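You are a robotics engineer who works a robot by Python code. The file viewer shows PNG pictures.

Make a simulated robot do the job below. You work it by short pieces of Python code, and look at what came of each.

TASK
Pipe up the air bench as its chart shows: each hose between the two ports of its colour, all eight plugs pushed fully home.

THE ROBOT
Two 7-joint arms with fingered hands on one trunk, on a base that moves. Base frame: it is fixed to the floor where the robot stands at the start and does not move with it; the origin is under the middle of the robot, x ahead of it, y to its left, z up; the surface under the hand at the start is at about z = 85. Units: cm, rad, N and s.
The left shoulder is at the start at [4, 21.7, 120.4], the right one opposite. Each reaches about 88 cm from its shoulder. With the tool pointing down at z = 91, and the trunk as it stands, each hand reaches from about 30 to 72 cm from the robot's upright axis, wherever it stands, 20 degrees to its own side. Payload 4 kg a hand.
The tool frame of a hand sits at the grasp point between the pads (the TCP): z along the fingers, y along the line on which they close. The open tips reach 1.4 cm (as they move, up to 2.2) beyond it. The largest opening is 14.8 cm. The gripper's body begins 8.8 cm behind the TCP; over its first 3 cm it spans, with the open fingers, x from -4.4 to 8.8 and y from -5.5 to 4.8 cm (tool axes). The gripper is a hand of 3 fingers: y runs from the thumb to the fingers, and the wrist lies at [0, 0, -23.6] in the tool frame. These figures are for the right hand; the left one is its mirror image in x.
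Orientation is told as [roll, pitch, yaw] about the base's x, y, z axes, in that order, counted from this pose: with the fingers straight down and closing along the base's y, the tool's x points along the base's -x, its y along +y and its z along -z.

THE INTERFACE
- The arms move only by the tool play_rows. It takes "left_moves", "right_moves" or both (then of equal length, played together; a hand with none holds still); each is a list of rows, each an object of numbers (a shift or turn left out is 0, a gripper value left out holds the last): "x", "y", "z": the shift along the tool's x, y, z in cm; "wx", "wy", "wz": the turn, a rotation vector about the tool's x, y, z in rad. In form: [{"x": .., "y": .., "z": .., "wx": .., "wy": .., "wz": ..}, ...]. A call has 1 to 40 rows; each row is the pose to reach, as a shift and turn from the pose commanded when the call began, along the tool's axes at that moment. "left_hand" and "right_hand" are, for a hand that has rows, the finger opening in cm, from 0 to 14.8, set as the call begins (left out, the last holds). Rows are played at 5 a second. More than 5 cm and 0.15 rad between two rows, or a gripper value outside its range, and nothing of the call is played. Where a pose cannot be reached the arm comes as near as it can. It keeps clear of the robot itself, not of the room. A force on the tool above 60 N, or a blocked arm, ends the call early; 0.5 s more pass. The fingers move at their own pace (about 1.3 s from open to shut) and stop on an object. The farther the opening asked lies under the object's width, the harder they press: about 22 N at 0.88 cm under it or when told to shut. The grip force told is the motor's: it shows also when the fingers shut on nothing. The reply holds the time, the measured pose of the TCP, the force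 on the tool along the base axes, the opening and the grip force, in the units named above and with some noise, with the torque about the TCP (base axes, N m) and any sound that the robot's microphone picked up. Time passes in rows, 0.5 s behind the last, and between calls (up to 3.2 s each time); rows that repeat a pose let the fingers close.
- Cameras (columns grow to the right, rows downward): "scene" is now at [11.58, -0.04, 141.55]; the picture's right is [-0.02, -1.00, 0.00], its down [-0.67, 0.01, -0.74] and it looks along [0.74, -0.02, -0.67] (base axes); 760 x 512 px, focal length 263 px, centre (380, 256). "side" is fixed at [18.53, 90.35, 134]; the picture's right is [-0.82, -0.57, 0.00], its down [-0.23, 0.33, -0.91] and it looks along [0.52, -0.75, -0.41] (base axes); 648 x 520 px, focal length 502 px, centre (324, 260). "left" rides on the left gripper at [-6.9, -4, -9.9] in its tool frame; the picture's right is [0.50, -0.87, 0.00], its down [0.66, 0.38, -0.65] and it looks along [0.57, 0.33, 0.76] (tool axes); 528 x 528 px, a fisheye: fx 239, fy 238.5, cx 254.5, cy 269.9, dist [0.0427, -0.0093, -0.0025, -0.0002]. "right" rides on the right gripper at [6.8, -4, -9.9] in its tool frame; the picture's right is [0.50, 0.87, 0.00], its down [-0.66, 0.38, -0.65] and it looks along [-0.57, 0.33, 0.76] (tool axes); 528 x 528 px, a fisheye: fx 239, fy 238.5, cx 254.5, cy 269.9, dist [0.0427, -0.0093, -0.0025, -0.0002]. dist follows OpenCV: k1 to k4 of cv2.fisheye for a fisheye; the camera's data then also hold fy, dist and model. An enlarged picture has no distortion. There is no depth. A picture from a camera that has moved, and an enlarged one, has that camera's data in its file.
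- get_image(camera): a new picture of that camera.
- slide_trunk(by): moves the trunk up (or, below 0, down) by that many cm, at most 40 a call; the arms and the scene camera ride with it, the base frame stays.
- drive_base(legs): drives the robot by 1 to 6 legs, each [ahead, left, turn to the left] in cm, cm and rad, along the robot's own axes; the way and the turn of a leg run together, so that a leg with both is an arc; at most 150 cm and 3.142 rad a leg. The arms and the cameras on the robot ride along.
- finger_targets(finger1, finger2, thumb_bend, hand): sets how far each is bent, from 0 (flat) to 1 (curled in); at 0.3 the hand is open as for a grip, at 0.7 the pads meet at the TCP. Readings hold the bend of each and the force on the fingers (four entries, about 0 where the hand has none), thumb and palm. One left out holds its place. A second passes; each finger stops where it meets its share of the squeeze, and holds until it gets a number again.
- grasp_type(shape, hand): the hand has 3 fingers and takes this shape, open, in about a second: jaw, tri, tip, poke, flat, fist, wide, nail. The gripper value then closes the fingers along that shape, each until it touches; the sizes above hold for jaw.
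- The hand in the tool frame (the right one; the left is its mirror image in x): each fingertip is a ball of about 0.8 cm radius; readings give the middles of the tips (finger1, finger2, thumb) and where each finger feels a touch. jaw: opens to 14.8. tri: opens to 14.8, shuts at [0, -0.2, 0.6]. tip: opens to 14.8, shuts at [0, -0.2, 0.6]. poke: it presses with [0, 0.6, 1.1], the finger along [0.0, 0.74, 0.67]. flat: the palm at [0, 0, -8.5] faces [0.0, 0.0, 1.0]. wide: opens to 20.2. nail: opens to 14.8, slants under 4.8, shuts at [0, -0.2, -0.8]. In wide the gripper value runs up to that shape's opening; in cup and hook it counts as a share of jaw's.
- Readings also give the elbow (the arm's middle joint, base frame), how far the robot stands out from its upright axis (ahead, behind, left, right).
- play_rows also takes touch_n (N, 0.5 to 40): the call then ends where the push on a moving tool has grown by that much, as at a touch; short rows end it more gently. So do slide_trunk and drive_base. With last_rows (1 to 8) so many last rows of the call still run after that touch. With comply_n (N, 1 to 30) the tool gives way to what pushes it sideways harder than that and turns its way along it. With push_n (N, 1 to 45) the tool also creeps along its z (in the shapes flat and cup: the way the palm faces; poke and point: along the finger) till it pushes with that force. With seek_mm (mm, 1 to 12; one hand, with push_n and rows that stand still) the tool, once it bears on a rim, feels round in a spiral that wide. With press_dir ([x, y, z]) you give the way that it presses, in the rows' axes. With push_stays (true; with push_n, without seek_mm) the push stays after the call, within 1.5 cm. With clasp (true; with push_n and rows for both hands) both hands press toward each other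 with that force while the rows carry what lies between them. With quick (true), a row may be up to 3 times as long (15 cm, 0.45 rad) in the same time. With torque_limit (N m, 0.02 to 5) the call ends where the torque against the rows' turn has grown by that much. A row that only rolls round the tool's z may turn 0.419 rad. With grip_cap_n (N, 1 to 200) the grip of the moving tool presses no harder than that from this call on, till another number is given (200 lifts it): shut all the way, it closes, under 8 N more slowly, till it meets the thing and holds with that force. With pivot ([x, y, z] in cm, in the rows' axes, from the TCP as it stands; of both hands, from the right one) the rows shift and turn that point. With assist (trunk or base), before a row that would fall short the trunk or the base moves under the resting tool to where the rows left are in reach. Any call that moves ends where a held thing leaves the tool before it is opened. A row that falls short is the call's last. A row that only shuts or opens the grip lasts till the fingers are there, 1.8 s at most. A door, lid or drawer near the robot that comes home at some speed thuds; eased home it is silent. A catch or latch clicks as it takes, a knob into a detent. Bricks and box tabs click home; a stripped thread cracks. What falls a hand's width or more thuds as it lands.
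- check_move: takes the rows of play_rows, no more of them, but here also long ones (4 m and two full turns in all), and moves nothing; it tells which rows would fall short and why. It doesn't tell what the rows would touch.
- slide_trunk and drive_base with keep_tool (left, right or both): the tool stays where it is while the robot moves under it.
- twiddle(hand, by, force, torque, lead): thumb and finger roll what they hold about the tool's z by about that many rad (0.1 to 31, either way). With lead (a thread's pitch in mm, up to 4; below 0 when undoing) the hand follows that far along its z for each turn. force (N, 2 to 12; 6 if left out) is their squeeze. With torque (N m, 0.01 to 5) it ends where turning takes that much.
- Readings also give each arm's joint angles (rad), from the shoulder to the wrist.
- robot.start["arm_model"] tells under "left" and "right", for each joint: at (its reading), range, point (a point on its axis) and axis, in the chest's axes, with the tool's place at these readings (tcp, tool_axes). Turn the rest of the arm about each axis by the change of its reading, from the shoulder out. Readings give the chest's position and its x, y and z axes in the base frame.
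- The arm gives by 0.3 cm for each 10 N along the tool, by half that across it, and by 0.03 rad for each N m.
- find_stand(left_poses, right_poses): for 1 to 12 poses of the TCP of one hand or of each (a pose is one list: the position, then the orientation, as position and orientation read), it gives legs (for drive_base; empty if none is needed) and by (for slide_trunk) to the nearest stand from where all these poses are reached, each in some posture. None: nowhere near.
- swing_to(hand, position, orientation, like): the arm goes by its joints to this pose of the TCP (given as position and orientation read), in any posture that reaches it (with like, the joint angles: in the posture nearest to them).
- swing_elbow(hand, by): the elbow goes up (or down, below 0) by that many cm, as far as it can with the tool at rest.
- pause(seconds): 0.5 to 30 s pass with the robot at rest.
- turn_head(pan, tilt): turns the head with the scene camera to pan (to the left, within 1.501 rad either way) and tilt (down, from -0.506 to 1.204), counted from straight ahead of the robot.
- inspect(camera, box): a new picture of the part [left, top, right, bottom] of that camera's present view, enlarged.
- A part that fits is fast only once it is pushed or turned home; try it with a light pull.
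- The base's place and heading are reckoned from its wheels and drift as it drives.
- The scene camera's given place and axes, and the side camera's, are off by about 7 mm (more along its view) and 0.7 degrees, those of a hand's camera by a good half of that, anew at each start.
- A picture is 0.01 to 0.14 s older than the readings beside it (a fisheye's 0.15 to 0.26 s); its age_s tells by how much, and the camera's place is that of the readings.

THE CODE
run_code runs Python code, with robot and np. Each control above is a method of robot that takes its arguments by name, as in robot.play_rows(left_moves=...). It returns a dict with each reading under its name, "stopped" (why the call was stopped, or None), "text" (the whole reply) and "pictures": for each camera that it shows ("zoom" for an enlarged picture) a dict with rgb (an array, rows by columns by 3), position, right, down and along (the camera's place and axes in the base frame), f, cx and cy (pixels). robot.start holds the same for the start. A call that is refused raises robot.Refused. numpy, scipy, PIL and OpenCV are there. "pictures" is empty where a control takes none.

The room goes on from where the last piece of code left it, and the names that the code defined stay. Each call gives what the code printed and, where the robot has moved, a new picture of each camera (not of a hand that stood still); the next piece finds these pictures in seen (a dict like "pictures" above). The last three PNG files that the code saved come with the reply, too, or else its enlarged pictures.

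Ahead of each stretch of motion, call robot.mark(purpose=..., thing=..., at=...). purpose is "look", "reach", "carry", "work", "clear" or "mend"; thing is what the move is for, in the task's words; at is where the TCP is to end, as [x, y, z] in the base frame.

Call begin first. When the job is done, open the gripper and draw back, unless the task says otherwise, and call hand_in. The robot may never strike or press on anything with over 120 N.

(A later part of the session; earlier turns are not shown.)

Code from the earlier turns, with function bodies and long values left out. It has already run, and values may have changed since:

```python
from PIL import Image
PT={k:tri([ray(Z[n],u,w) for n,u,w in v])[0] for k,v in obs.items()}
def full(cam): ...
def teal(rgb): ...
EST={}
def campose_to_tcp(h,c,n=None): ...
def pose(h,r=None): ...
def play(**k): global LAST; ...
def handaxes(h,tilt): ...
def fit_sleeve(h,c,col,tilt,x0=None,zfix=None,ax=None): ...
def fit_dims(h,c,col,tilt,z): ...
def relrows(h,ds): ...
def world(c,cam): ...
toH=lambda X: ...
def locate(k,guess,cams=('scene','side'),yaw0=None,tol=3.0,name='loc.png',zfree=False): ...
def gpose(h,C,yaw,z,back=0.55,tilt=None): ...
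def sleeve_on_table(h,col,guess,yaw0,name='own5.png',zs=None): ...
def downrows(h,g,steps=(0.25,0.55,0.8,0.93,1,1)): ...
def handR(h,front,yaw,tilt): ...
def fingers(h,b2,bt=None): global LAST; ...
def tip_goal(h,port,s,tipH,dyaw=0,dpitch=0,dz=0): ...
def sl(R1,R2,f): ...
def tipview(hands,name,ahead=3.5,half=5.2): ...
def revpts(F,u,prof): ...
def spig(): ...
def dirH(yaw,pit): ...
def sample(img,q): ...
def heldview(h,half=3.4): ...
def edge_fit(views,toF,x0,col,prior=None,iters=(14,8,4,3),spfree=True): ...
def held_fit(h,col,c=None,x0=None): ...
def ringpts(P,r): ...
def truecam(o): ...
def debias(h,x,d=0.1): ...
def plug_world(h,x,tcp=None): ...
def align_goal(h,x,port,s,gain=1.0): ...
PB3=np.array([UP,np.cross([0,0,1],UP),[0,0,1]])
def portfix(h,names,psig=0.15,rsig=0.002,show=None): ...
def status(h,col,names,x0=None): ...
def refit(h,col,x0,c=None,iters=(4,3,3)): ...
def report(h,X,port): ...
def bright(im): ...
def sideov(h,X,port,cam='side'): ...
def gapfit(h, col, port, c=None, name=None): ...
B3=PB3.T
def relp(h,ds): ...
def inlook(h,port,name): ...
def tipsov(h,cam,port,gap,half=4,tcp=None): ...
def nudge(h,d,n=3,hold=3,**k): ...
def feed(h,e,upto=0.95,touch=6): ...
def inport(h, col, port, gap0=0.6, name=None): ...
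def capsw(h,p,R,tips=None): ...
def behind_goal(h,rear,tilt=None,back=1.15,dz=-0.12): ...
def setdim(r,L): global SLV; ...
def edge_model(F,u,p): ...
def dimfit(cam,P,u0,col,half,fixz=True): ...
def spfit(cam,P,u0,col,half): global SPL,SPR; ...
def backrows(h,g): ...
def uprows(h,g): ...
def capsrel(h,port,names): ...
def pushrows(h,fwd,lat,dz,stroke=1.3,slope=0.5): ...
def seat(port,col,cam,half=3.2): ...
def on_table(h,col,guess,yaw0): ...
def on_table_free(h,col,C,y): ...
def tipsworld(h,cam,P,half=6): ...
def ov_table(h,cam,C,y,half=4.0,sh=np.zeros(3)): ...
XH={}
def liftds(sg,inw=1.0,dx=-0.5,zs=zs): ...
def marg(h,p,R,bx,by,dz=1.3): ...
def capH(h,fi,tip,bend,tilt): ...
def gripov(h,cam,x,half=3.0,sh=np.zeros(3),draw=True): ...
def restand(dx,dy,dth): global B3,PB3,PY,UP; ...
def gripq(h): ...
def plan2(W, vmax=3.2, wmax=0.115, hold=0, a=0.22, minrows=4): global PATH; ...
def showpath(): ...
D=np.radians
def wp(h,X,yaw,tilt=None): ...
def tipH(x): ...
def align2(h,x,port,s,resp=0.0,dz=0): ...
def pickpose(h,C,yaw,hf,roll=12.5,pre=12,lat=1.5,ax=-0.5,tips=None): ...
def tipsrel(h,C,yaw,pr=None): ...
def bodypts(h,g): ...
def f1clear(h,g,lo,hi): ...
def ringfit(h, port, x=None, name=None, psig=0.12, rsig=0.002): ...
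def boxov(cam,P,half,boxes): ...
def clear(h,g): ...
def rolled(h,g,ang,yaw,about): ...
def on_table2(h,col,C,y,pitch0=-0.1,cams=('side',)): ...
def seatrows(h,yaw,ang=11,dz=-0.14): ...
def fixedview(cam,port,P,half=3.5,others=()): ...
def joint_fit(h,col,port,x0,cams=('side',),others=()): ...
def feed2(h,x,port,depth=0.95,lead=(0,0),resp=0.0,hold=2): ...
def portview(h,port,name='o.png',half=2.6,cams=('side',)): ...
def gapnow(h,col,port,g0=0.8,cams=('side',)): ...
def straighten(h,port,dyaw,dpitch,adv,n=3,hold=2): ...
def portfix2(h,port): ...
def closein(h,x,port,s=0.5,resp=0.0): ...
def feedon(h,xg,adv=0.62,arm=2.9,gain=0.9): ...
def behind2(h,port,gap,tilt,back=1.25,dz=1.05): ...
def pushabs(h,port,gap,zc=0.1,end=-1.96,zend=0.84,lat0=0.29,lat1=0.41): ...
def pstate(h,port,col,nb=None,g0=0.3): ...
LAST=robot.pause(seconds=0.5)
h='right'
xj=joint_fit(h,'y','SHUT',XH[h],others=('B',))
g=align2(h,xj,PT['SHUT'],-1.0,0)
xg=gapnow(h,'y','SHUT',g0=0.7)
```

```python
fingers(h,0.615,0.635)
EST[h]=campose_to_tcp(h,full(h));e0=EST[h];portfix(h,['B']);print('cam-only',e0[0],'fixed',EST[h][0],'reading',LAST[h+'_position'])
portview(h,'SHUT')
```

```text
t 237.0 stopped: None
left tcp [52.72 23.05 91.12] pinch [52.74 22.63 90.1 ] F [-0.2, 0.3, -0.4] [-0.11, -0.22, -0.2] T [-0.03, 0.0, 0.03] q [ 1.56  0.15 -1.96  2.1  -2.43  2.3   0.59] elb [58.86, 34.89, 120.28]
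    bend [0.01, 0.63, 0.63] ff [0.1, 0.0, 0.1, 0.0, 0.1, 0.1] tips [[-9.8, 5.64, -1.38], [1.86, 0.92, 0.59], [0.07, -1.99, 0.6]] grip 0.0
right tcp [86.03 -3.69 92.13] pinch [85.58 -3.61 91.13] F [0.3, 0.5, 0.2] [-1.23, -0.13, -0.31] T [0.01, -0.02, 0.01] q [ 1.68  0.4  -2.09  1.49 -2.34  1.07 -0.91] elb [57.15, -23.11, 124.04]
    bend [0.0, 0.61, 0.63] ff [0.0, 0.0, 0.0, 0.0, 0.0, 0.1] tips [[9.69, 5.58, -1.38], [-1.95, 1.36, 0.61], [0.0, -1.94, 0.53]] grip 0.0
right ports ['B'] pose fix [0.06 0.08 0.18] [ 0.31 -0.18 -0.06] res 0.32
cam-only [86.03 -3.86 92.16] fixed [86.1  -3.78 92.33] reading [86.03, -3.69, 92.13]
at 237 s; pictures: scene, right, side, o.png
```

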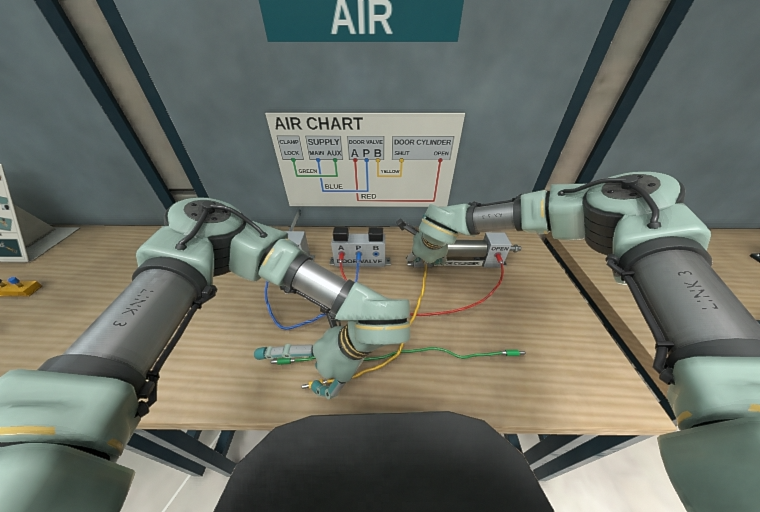

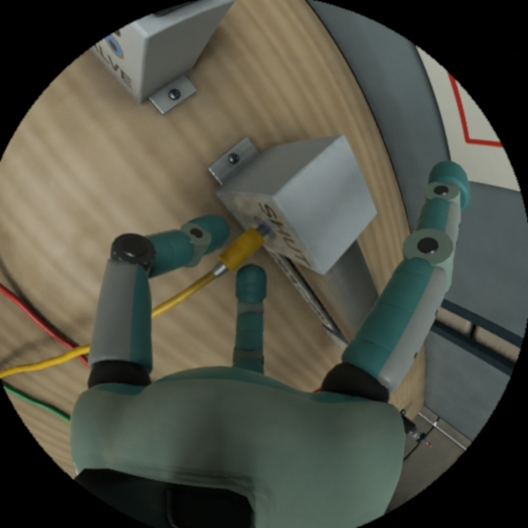

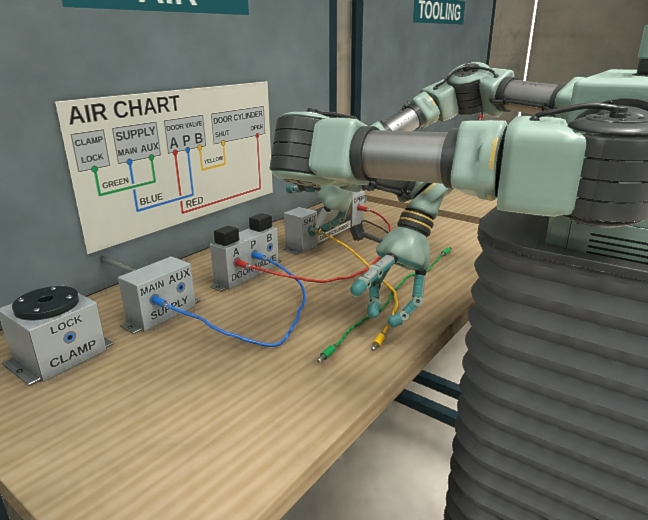

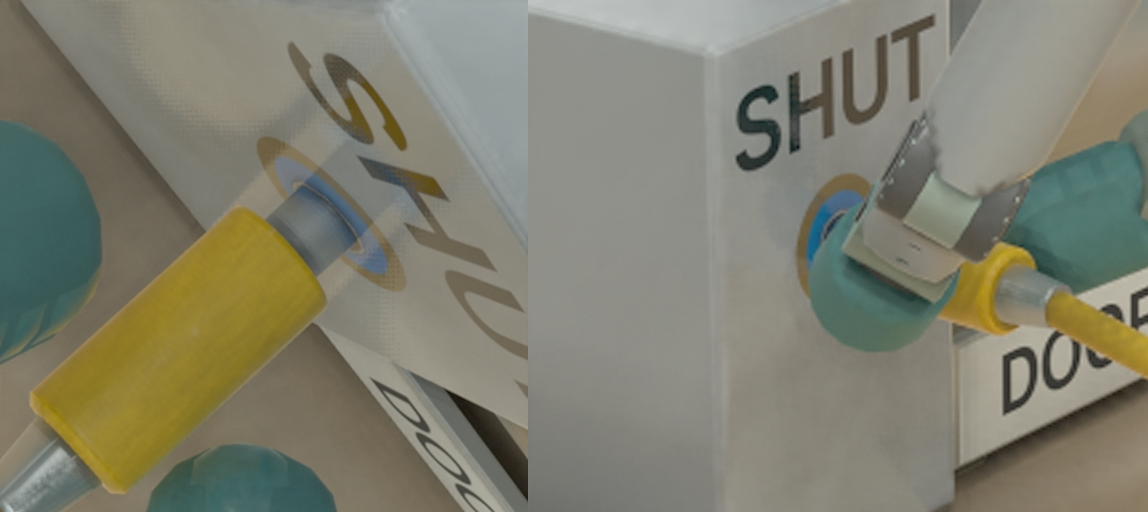

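```python
eB=EST[h];rear,im=inport(h,'y','SHUT',0.6)
EST[h]=(eB[0]*0.5+EST[h][0]*0.5,eB[1])
g=behind2(h,'SHUT',0.62,26,dz=1.15);d=PB3@(g[0]-pose(h)[0]);print(d,clear(h,g),clear(h,(g[0]+B3@[2.0,0,-0.5],g[1])))
assert abs(d[1])<0.9 and abs(d[2])<1.0 and -3.8<d[0]<-2
robot.mark(purpose='work',thing='yellow plug into DOOR CYLINDER SHUT',at=[float(v) for v in g[0]])
r=play(right_moves=uprows(h,g))
fingers(h,0.705,0.72)
```

```text
right front [-0.78 -0.02  0.01] dir [-2.09  0.88] rear-port [-3.63  0.09 -0.04] pinch-port [-2.82  0.63  0.71] res 0.38
[-2.56 -0.47 -0.04] {'f1': (2.9, 'shut'), 'cam': (8.9, 'coilB'), 'palm': (8.1, 'shut'), 'thumb': (5.4, 'shut'), 'f2': (5.5, 'shut')} {'f1': (2.5, 'shut'), 'cam': (7.4, 'coilB'), 'palm': (6.3, 'shut'), 'thumb': (3.4, 'shut'), 'f2': (3.5, 'shut')}
t 238.3 stopped: None
left tcp [52.73 23.05 91.12] pinch [52.75 22.63 90.1 ] F [0.5, 0.3, 0.5]  T [0.0, 0.01, -0.01] q [ 1.56  0.15 -1.96  2.1  -2.43  2.3   0.59] elb [58.86, 34.89, 120.28]
    bend [0.01, 0.63, 0.63] ff [0.0, 0.0, 0.1, 0.0, 0.0, 0.0] tips [[-9.8, 5.64, -1.38], [1.86, 0.92, 0.59], [0.07, -1.99, 0.6]] grip 0.1
right tcp [83.34 -4.07 92.17] pinch [82.78 -4.02 91.22] F [0.3, -0.2, 0.1]  T [0.0, 0.04, -0.01] q [ 1.71  0.43 -2.08  1.52 -2.18  1.08 -1.07] elb [56.84, -24.22, 125.22]
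    bend [0.0, 0.61, 0.63] ff [0.1, 0.0, 0.0, 0.0, 0.1, 0.1] tips [[9.69, 5.58, -1.38], [-2.07, 1.33, 0.66], [-0.02, -2.1, 0.58]] grip 0.1
  > right joints allow a turn about the tool's z of: [4.712, -2.094]
t 239.2 stopped: None
left tcp [52.73 23.05 91.12] pinch [52.75 22.63 90.1 ] F [-0.2, -0.2, -1.1] [0.2, 0.14, -0.25] T [0.03, 0.01, 0.05] q [ 1.56  0.15 -1.96  2.1  -2.43  2.3   0.59] elb [58.86, 34.89, 120.28]
    bend [0.01, 0.63, 0.63] ff [0.0, 0.0, 0.0, 0.0, 0.0, 0.0] tips [[-9.8, 5.64, -1.38], [1.86, 0.92, 0.59], [0.07, -1.99, 0.6]] grip 0.1
right tcp [83.34 -4.08 92.18] pinch [82.78 -4.03 91.23] F [0.1, 0.5, 0.1] [0.29, -0.22, -0.03] T [0.0, -0.03, 0.01] q [ 1.71  0.43 -2.08  1.52 -2.18  1.08 -1.07] elb [56.84, -24.22, 125.22]
    bend [0.0, 0.68, 0.72] ff [0.0, 0.0, 0.0, 0.0, 0.1, 0.1] tips [[9.69, 5.58, -1.38], [-0.88, 0.57, 0.73], [0.06, -0.56, 0.38]] grip 0.0
at 239 s; pictures: scene, right, side, 1305_zoom.png
```

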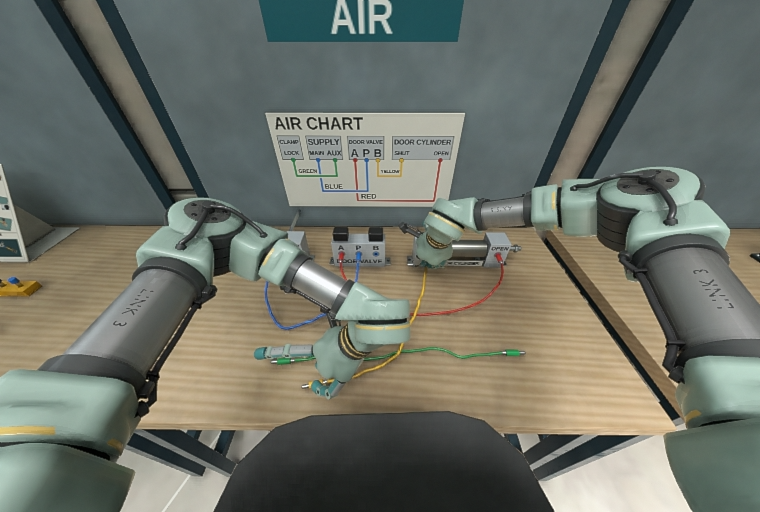

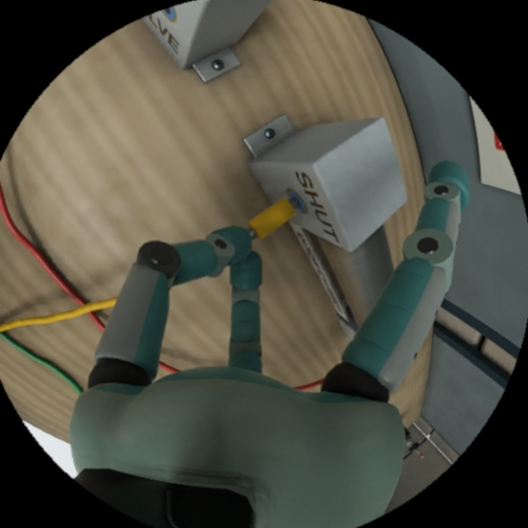

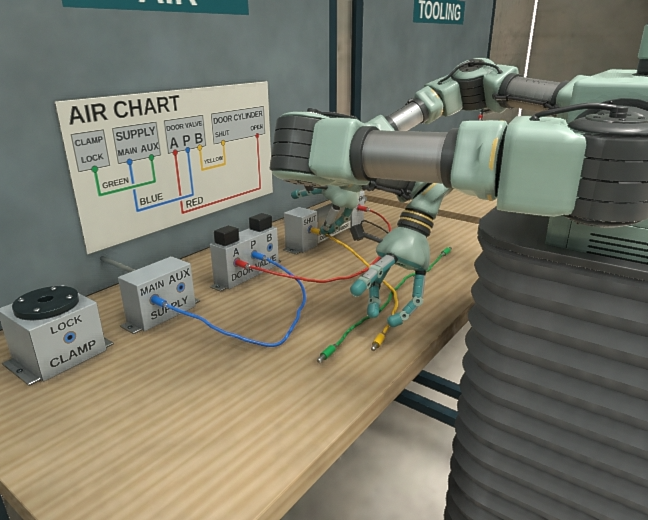

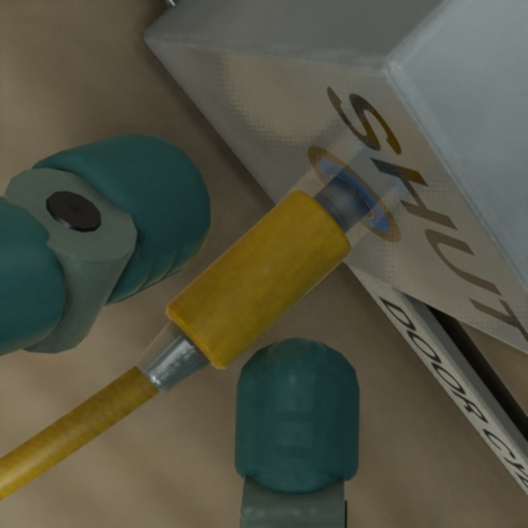

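```python
rear,im=inport(h,'y','SHUT',0.65);p,R=EST[h]
print('caps - rear',[(PB3@(c-rear)).round(2) for c in capsw(h,p,R)],[(PB3@(c-rear)).round(2) for c in capsw(h,p,R,LAST[h+'_fingertips'][1:])])
portfix2(h,'SHUT');p,R=EST[h];print('nom',PB3@(capsw(h,p,R).mean(0)-PT['SHUT']))
portfix(h,['B']);p,R=EST[h];print('nom',PB3@(capsw(h,p,R).mean(0)-PT['SHUT']))
xg=gapnow(h,'y','SHUT',g0=0.65)
Image.fromarray(np.hstack([im[:512],tipsov(h,h,'SHUT',xg[0])[:512],tipsov(h,'side','SHUT',xg[0],tcp=(p,R))[:512]])).save('o2.png')
```

```text
right front [-0.81  0.07  0.  ] dir [-0.61  3.82] rear-port [-3.65  0.1  -0.19] pinch-port [-5.53  0.24  0.65] res 0.33
caps - rear [array([-0.94, -0.99,  1.1 ]), array([-1.33,  0.6 ,  1.23])] [array([-1.45, -0.96,  0.73]), array([-1.38,  0.81,  1.21])]
right SHUT pose fix [0.04 0.14 0.28] res px [0.2 0.5 1. ]
nom [-4.74  0.04  1.26]
Traceback (most recent call last):
  File "code227", line 4, in <module>
    portfix(h,['B']);p,R=EST[h];print('nom',PB3@(capsw(h,p,R).mean(0)-PT['SHUT']))
    ~~~~~~~^^^^^^^^^
  File "code58", line 16, in portfix
    s=least_squares(f,np.zeros(6),loss='soft_l1');EST[h]=campose_to_tcp(h,c0,s.x)
  File "code58", line 15, in f
    return np.r_[np.concatenate(o),n[:3]/psig,n[3:]/rsig]
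                 ~~~~~~~~~~~~~~^^^
ValueError: need at least one array to concatenate
at 239 s; pictures: 1310_zoom.png, 1312_zoom.png
```

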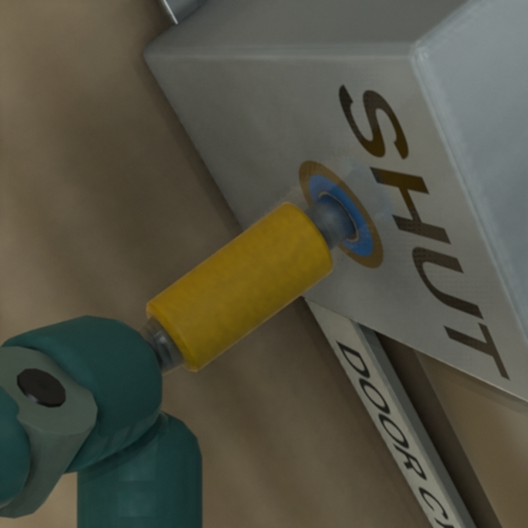

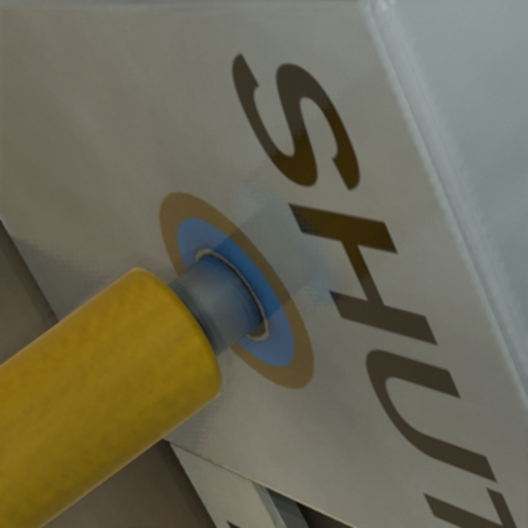

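```python
e0=campose_to_tcp(h,full(h));portfix2(h,'SHUT');e1=EST[h]
xg=gapnow(h,'y','SHUT',g0=0.65)
Image.fromarray(np.hstack([tipsov(h,'side','SHUT',xg[0],tcp=e0)[:512],tipsov(h,'side','SHUT',xg[0],tcp=e1)[:512]])).save('o2.png')
```

```text
right SHUT pose fix [0.05 0.14 0.28] res px [0.2 0.5 1. ]
SHUT gap 0.66 yaw,pitch [-3.33  0.62] res 0.82
at 239 s; pictures: o.png, o2.png
```

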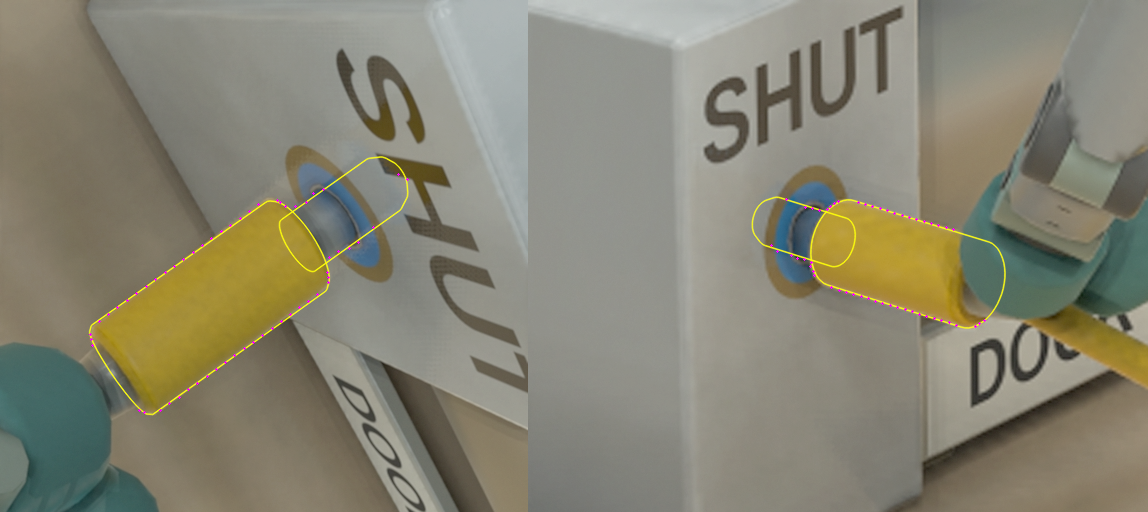

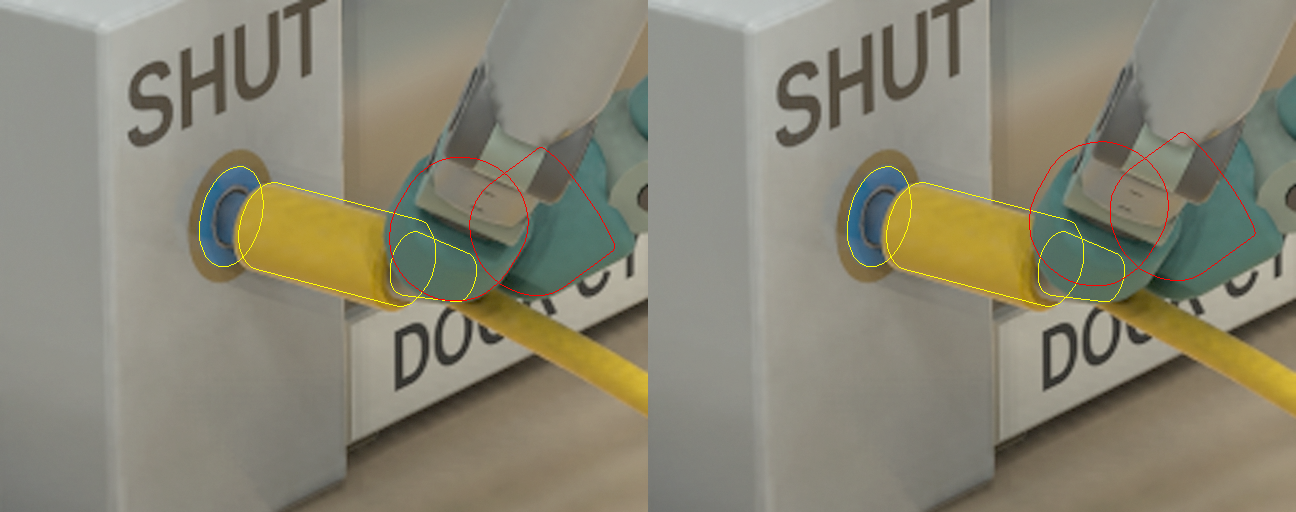

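```python
EST[h]=(e0[0]+B3@[0.05,0.03,0.04],e0[1])
rows=pushabs(h,'SHUT',0.66,zc=0.1,end=-3.2,zend=0.38,lat0=0.14,lat1=0.28)
r=play(right_moves=rows,touch_n=14)
EST[h]=campose_to_tcp(h,full(h));xg=pstate(h,'SHUT','y',None,g0=0.1 if 'snap' in r['text'] else 0.45)
```

```text
caps now [-4.74 -0.07  1.02] to contact [ 0.67 -0.07 -0.92] {'f1': (1.8, 'shut'), 'cam': (7.8, 'coilB'), 'palm': (6.9, 'shut'), 'thumb': (4.8, 'shut'), 'f2': (4.9, 'shut')}
t 241.9 stopped: stopped in row 10 (right hand): the force on the tool changed by as much as was asked; the commanded pose now lies on the row's line, as far along as the tool got
left tcp [52.73 23.07 91.12] pinch [52.75 22.65 90.1 ] F [0.9, -0.2, -0.6] [-0.04, 0.06, 0.11] T [-0.01, 0.02, 0.0] q [ 1.56  0.15 -1.96  2.1  -2.43  2.29  0.59] elb [58.86, 34.89, 120.28]
    bend [0.01, 0.63, 0.63] ff [0.0, 0.0, 0.0, 0.0, 0.1, 0.0] tips [[-9.8, 5.64, -1.38], [1.86, 0.92, 0.59], [0.07, -1.99, 0.6]] grip 0.1
right tcp [84.25 -4.14 91.21] pinch [83.67 -4.09 90.27] F [-7.9, -0.8, 2.6] [-13.46, 1.12, 1.91] T [-0.03, 0.1, -0.02] q [ 1.68  0.42 -2.07  1.45 -2.14  1.07 -1.14] elb [57.26, -23.94, 124.15]
    bend [0.0, 0.7, 0.72] ff [0.0, 4.6, 0.0, 0.1, 3.5, 0.0] tips [[9.69, 5.58, -1.38], [-0.62, 0.65, 0.57], [-0.05, -0.28, 0.41]] grip 4.2
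  > right_touch: [-, [-0.25, 0.51, 0.94], [0.26, 0.0, 0.78]]
  > right joints allow a turn about the tool's z of: [4.712, -1.92]
  > stopped in row 10 (right hand): the force on the tool changed by as much as was asked; the commanded pose now lies on the row's line, as far along as the tool got
F port frame [-13.5   0.7   1.9]
SHUT gap 0.61 yaw,pitch [-1.5   4.86] res 0.92
nom [-3.92 -0.26  0.17] caps [array([-4.07, -0.97,  0.01]), array([-4.11,  0.44,  0.21])]
touch [array([-3.65, -0.5 , -0.06]), array([-3.55,  0.19,  0.18])]
f2 cap centre [-4.02 -1.11  0.  ]
th cap centre [-4.06  0.3   0.2 ]
at 242 s; pictures: scene, right, side, o.png, o2.png
```

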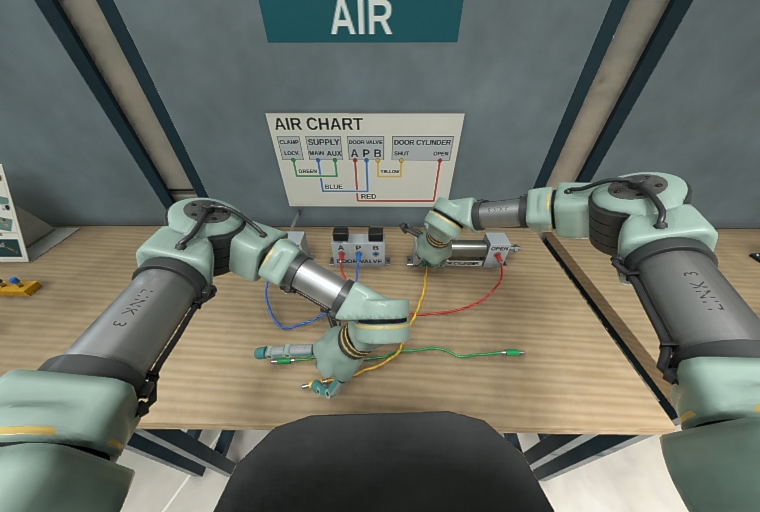

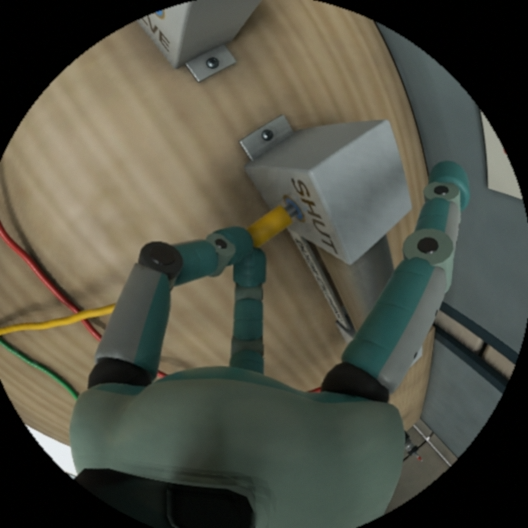

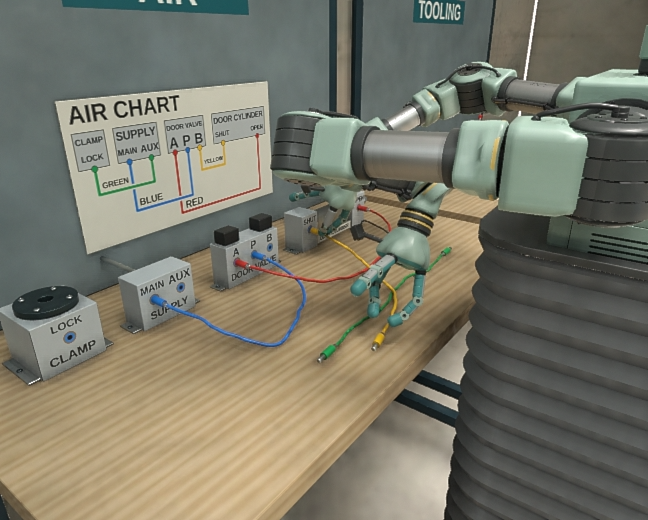

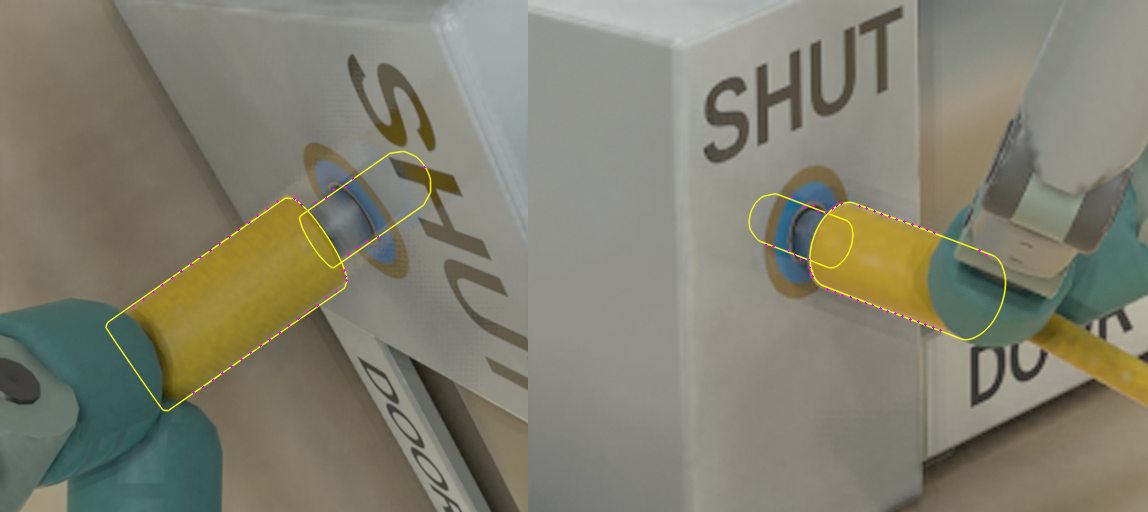

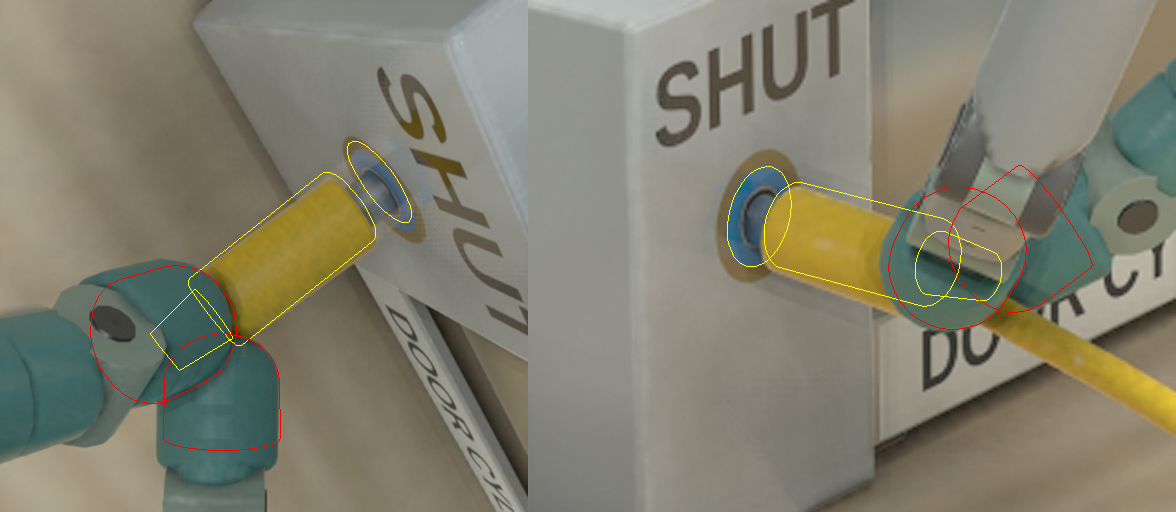

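```python
EST.clear()
ds=[[0.08,0,0.16],[0.22,-0.02,0.31],[0.42,-0.03,0.42],[0.65,-0.04,0.49],[0.9,-0.05,0.55],[1.15,-0.06,0.6],[1.3,-0.06,0.62]];ds+=[ds[-1]]*2
r=play(right_moves=relp(h,ds),touch_n=17)
EST[h]=campose_to_tcp(h,full(h));xg=pstate(h,'SHUT','y',None,g0=0.05 if 'snap' in r['text'] else 0.4)
```

```text
t 244.6 stopped: None
left tcp [52.68 23.1  91.09] pinch [52.7  22.68 90.07] F [0.3, 0.2, 0.1] [0.02, -0.08, 0.19] T [-0.01, 0.01, -0.02] q [ 1.56  0.15 -1.96  2.1  -2.43  2.29  0.59] elb [58.86, 34.89, 120.28]
    bend [0.01, 0.63, 0.63] ff [0.0, 0.0, 0.0, 0.0, 0.0, 0.1] tips [[-9.8, 5.64, -1.38], [1.86, 0.92, 0.59], [0.07, -1.99, 0.6]] grip 0.0
right tcp [85.5  -4.26 92.09] pinch [84.92 -4.21 91.16] F [-8.8, -0.2, 4.4] [-8.15, -0.11, 5.21] T [-0.04, 0.14, -0.01] q [ 1.69  0.4  -2.06  1.38 -2.09  1.07 -1.2 ] elb [57.27, -23.15, 124.12]
    bend [0.0, 0.66, 0.69] ff [0.0, 7.4, 0.0, 0.0, 3.5, 0.0] tips [[9.69, 5.58, -1.38], [-1.63, 0.08, 0.67], [-0.01, -0.61, 0.38]] grip 5.4
  > right_touch: [-, [-1.42, -0.08, 1.16], [-0.54, -0.75, 1.3]]
  > right joints allow a turn about the tool's z of: [4.712, -1.92]
F port frame [-8.1 -0.4  5.2]
SHUT gap 0.49 yaw,pitch [1.71 6.47] res 0.58
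nom [-2.73 -0.28  0.94] caps [array([-3.88, -0.98,  0.19]), array([-3.05,  0.74,  0.96])]
touch [array([-3.55, -0.56, -0.05]), array([-3.1 ,  0.46,  0.04])]
f2 cap centre [-3.91 -0.8   0.33]
th cap centre [-3.07  0.92  1.09]
at 246 s; pictures: scene, right, side, o.png, o2.png
```

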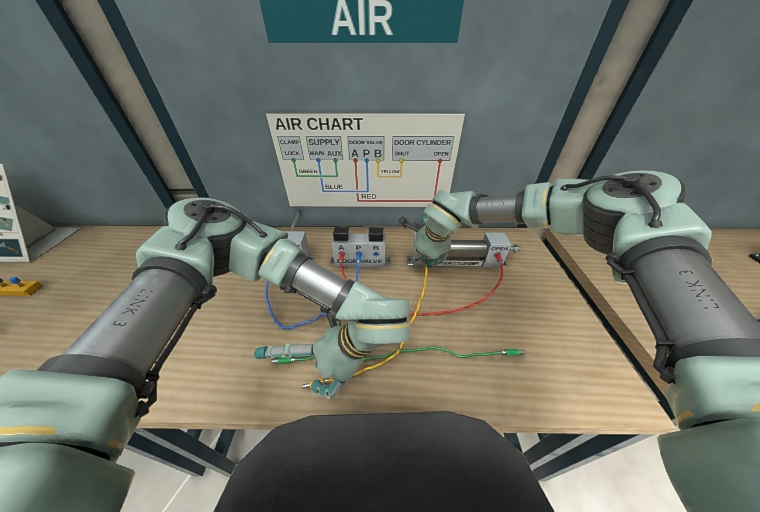

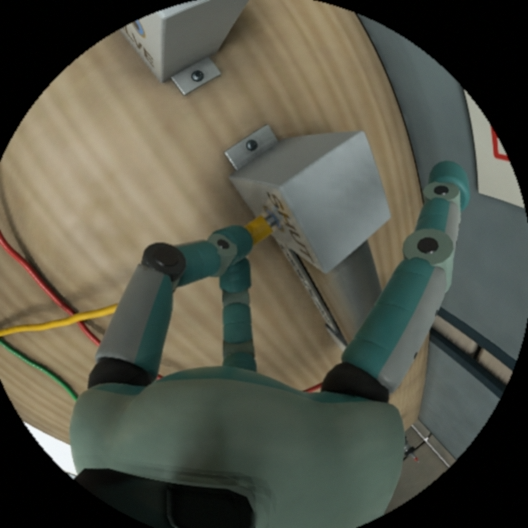

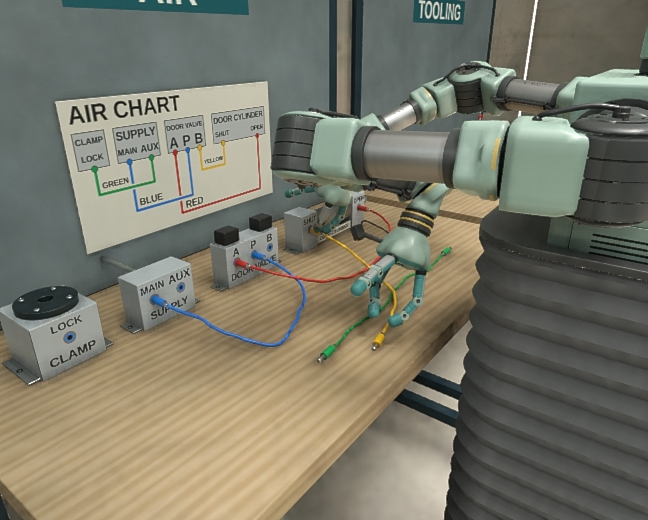

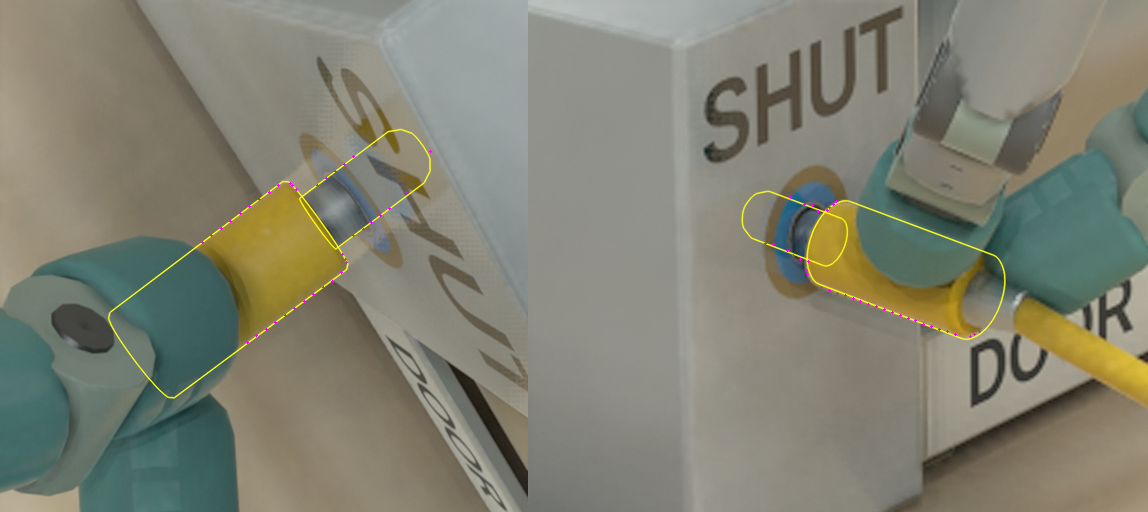

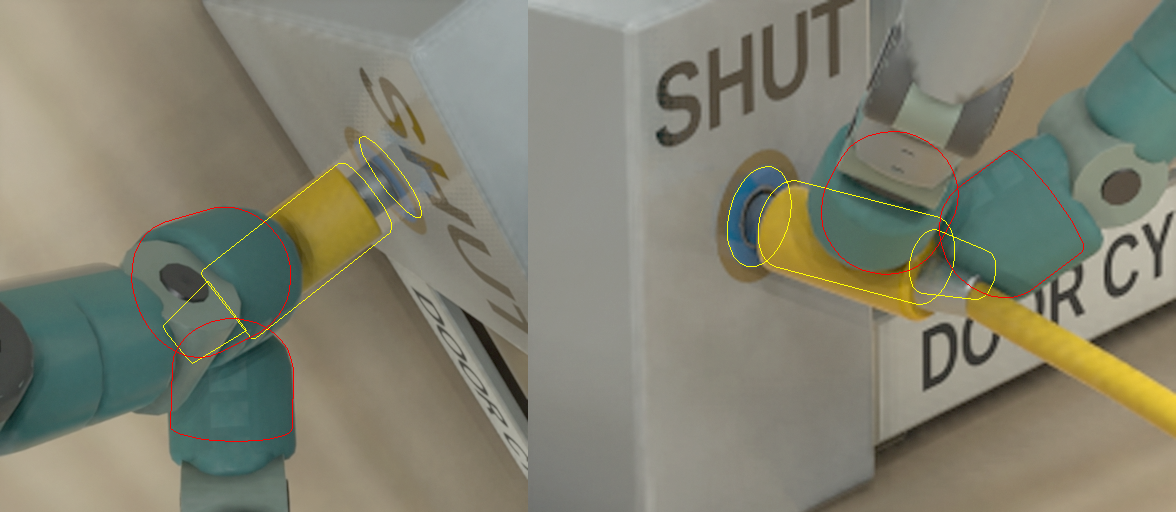

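```python
import re
robot.mark(purpose='mend',thing='yellow plug in DOOR CYLINDER SHUT',at=[83.6,-4.0,92.2])
fingers(h,0.62,0.635)
EST[h]=campose_to_tcp(h,full(h));p,R=EST[h];m=PB3@(capsw(h,p,R).mean(0)-PT['SHUT']);d=np.array([-2.86-0.5-1.2,-0.02,1.05])-m;print(m,d)
r=play(right_moves=relp(h,[d*f for f in(0.25,0.65,0.92,1)]))
fingers(h,0.705,0.72)
def balls(h,port,pr=None):
    p,R=pr or pose(h);B=[PB3@(p+R@np.array(t,float)-PT[port]) for t in LAST[h+'_fingertips'][1:]]
    o='balls f2 %s th %s sep %.2f'%(B[0].round(2),B[1].round(2),np.linalg.norm(B[0]-B[1]))
    T=LAST.get(h+'_touch')
    if T:
        for n,t,b in zip(('f2','th'),T[1:],LAST[h+'_fingertips'][1:]):
            if t is not None and len(t)==3: o+=' | %s touch dir %s'%(n,(PB3@R@(np.array(t,float)-b)).round(2))
    print(o,'nom',(PB3@(capsw(h,p,R).mean(0)-PT[port])).round(2));return np.array(B)
```

```text
t 247.8 stopped: None
left tcp [52.89 23.03 91.09] pinch [52.91 22.61 90.07] F [-0.5, -0.5, -0.4] [-0.11, 0.05, 0.16] T [0.01, 0.03, 0.0] q [ 1.56  0.15 -1.96  2.1  -2.43  2.3   0.59] elb [58.86, 34.89, 120.28]
    bend [0.01, 0.63, 0.63] ff [0.0, 0.0, 0.1, 0.0, 0.0, 0.0] tips [[-9.8, 5.64, -1.38], [1.86, 0.92, 0.59], [0.07, -1.99, 0.6]] grip 0.0
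right tcp [85.88 -4.31 92.07] pinch [85.3  -4.26 91.13] F [0.4, -0.4, -0.1] [-1.55, 0.25, 0.86] T [-0.02, -0.01, -0.01] q [ 1.68  0.4  -2.06  1.38 -2.09  1.06 -1.2 ] elb [57.27, -23.15, 124.12]
    bend [0.0, 0.62, 0.63] ff [0.0, 0.1, 0.1, 0.0, 0.0, 0.0] tips [[9.69, 5.58, -1.38], [-2.0, 0.97, 0.6], [-0.04, -2.09, 0.64]] grip 0.1
[-2.42 -0.31  0.93] [-2.14  0.29  0.12]
t 249.1 stopped: None
left tcp [52.9  23.02 91.09] pinch [52.92 22.6  90.07] F [0.1, 0.1, 0.3]  T [0.01, 0.02, 0.0] q [ 1.56  0.15 -1.96  2.1  -2.43  2.3   0.59] elb [58.86, 34.89, 120.28]
    bend [0.01, 0.63, 0.63] ff [0.1, 0.0, 0.0, 0.1, 0.0, 0.0] tips [[-9.8, 5.64, -1.38], [1.86, 0.92, 0.59], [0.07, -1.99, 0.6]] grip 0.1
right tcp [83.71 -3.95 92.16] pinch [83.13 -3.9  91.22] F [0.0, 1.4, -0.1]  T [-0.02, 0.0, 0.01] q [ 1.71  0.43 -2.08  1.5  -2.16  1.09 -1.1 ] elb [56.92, -24.1, 125.08]
    bend [0.0, 0.62, 0.63] ff [0.1, 0.1, 0.1, 0.0, 0.0, 0.0] tips [[9.69, 5.58, -1.38], [-2.0, 0.97, 0.6], [-0.04, -2.09, 0.64]] grip 0.2
  > right joints allow a turn about the tool's z of: [4.712, -2.094]
t 250.0 stopped: None
left tcp [52.89 23.03 91.09] pinch [52.91 22.61 90.07] F [0.5, -0.4, 0.8] [-0.15, -0.07, 0.27] T [0.0, -0.02, -0.04] q [ 1.56  0.15 -1.96  2.1  -2.43  2.3   0.59] elb [58.86, 34.89, 120.28]
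    bend [0.01, 0.63, 0.63] ff [0.0, 0.0, 0.0, 0.0, 0.1, 0.1] tips [[-9.8, 5.64, -1.38], [1.86, 0.92, 0.59], [0.07, -1.99, 0.6]] grip 0.0
right tcp [83.71 -3.92 92.17] pinch [83.13 -3.87 91.23] F [0.2, -0.8, 0.8] [-0.14, -0.11, 0.18] T [0.01, -0.04, 0.0] q [ 1.71  0.43 -2.08  1.5  -2.16  1.09 -1.1 ] elb [56.92, -24.29, 125.02]
    bend [0.0, 0.68, 0.72] ff [0.0, 0.1, 0.0, 0.0, 0.1, 0.1] tips [[9.69, 5.58, -1.38], [-0.9, 0.5, 0.58], [-0.01, -0.52, 0.34]] grip 0.0
at 250 s; pictures: scene, right, side
```

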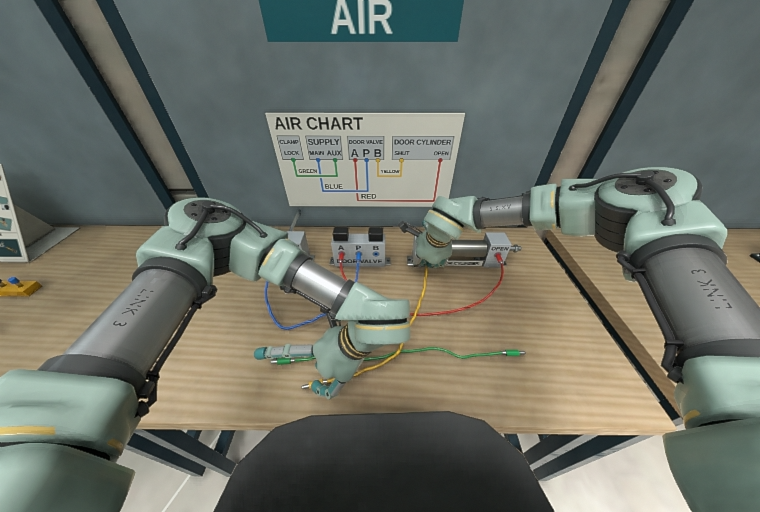

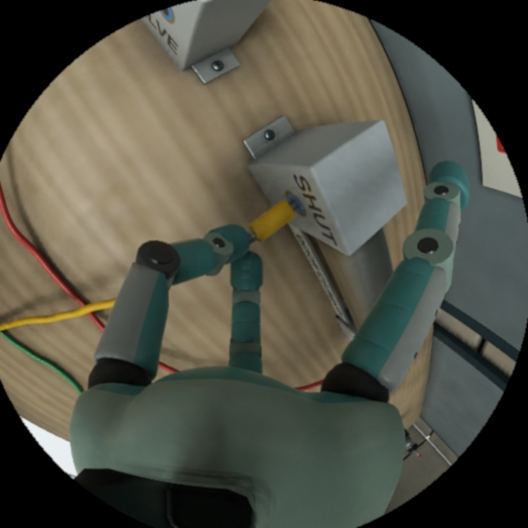

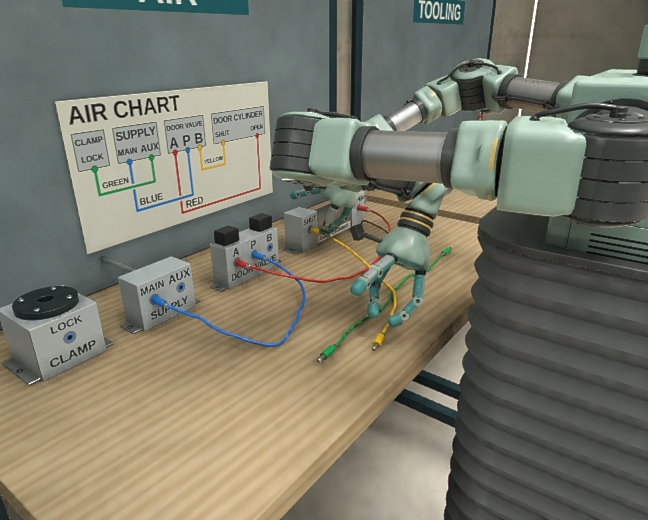

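```python
xg=gapnow(h,'y','SHUT',g0=0.5);rear,im=inport(h,'y','SHUT',0.5);e0=EST[h];balls(h,'SHUT');portfix2(h,'SHUT');balls(h,'SHUT')
Image.fromarray(np.hstack([tipsov(h,h,'SHUT',xg[0])[:512],tipsov(h,'side','SHUT',xg[0],tcp=e0)[:512]])).save('o2.png')
```

```text
SHUT gap 0.53 yaw,pitch [-0.27  3.56] res 0.78
right front [-0.66 -0.1   0.  ] dir [-0.58  1.34] rear-port [-3.51 -0.07 -0.07] pinch-port [-5.31  0.2   0.76] res 0.2
balls f2 [-4.96 -0.68  0.92] th [-4.83  0.63  1.29] sep 1.37 nom [-4.57 -0.13  1.08]
right SHUT pose fix [0.01 0.25 0.23] res px [0.2 0.4 1.5]
balls f2 [-4.95 -0.43  1.14] th [-4.82  0.89  1.51] sep 1.37 nom [-4.56  0.12  1.31]
f2 cap centre [-5.   -0.85  0.77]
th cap centre [-4.87  0.8   1.15]
at 250 s; pictures: o.png, o2.png
```

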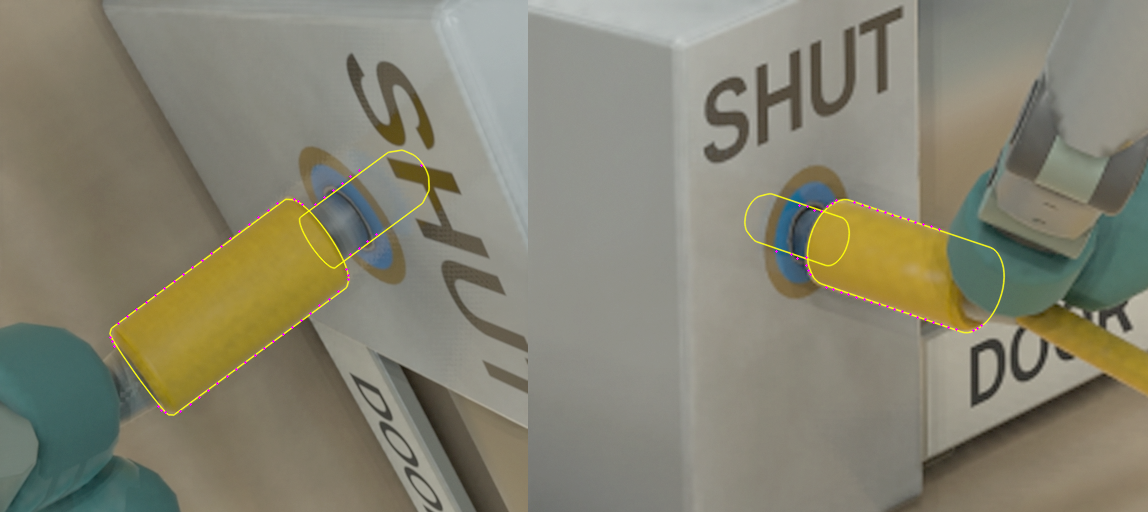

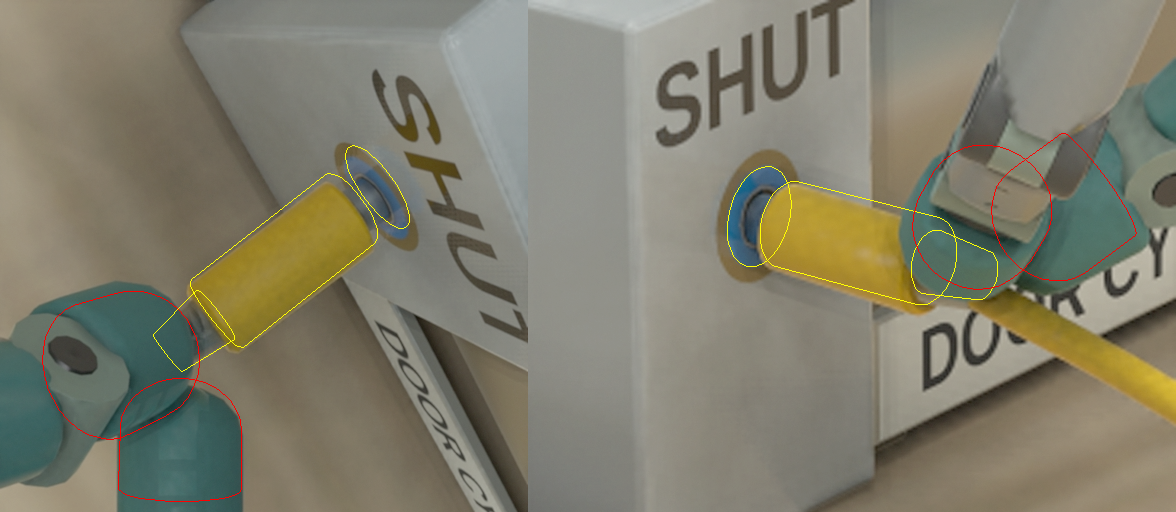

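```python
EST.clear()
robot.mark(purpose='work',thing='yellow plug into DOOR CYLINDER SHUT',at=[85.4,-4.0,91.2])
ds=[[0.08,0,-0.35],[0.2,0,-0.75],[0.32,0,-1.08],[0.42,0,-1.3]];ds+=[ds[-1]]*2
r=play(right_moves=relp(h,ds),touch_n=5)
xg=gapnow(h,'y','SHUT',g0=0.5);EST[h]=campose_to_tcp(h,full(h));balls(h,'SHUT')
Image.fromarray(np.hstack([tipsov(h,h,'SHUT',xg[0])[:512],tipsov(h,'side','SHUT',xg[0],tcp=EST[h])[:512]])).save('o2.png')
```

```text
t 251.6 stopped: stopped in row 6 (right hand): the force on the tool changed by as much as was asked; the commanded pose now lies on the row's line, as far along as the tool got
left tcp [52.88 23.03 91.09] pinch [52.9  22.61 90.07] F [-0.8, -0.5, 0.6] [-0.27, -0.86, -0.8] T [0.0, -0.03, 0.02] q [ 1.56  0.15 -1.96  2.1  -2.43  2.29  0.59] elb [58.75, 34.57, 120.19]
    bend [0.01, 0.63, 0.63] ff [0.1, 0.0, 0.1, 0.0, 0.1, 0.1] tips [[-9.8, 5.64, -1.38], [1.86, 0.92, 0.59], [0.07, -1.99, 0.6]] grip 0.0
right tcp [84.04 -4.   91.03] pinch [83.46 -3.95 90.09] F [-1.9, -1.1, 3.1] [-2.12, -0.96, 3.33] T [0.0, -0.01, -0.03] q [ 1.68  0.42 -2.08  1.47 -2.16  1.07 -1.11] elb [56.76, -23.72, 124.1]
    bend [0.0, 0.69, 0.72] ff [0.1, 0.0, 0.0, 0.0, 0.0, 0.1] tips [[9.69, 5.58, -1.38], [-0.81, 0.6, 0.58], [-0.01, -0.52, 0.34]] grip 0.0
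  > right joints allow a turn about the tool's z of: [4.712, -2.094]
  > stopped in row 6 (right hand): the force on the tool changed by as much as was asked; the commanded pose now lies on the row's line, as far along as the tool got
SHUT gap 0.55 yaw,pitch [-2.34  9.72] res 1.34
balls f2 [-4.58 -0.59 -0.11] th [-4.56  0.77  0.2 ] sep 1.40 nom [-4.3   0.01 -0.  ]
f2 cap centre [-4.62 -0.75 -0.26]
th cap centre [-4.6   0.94  0.06]
at 252 s; pictures: scene, right, side, o.png, o2.png
```

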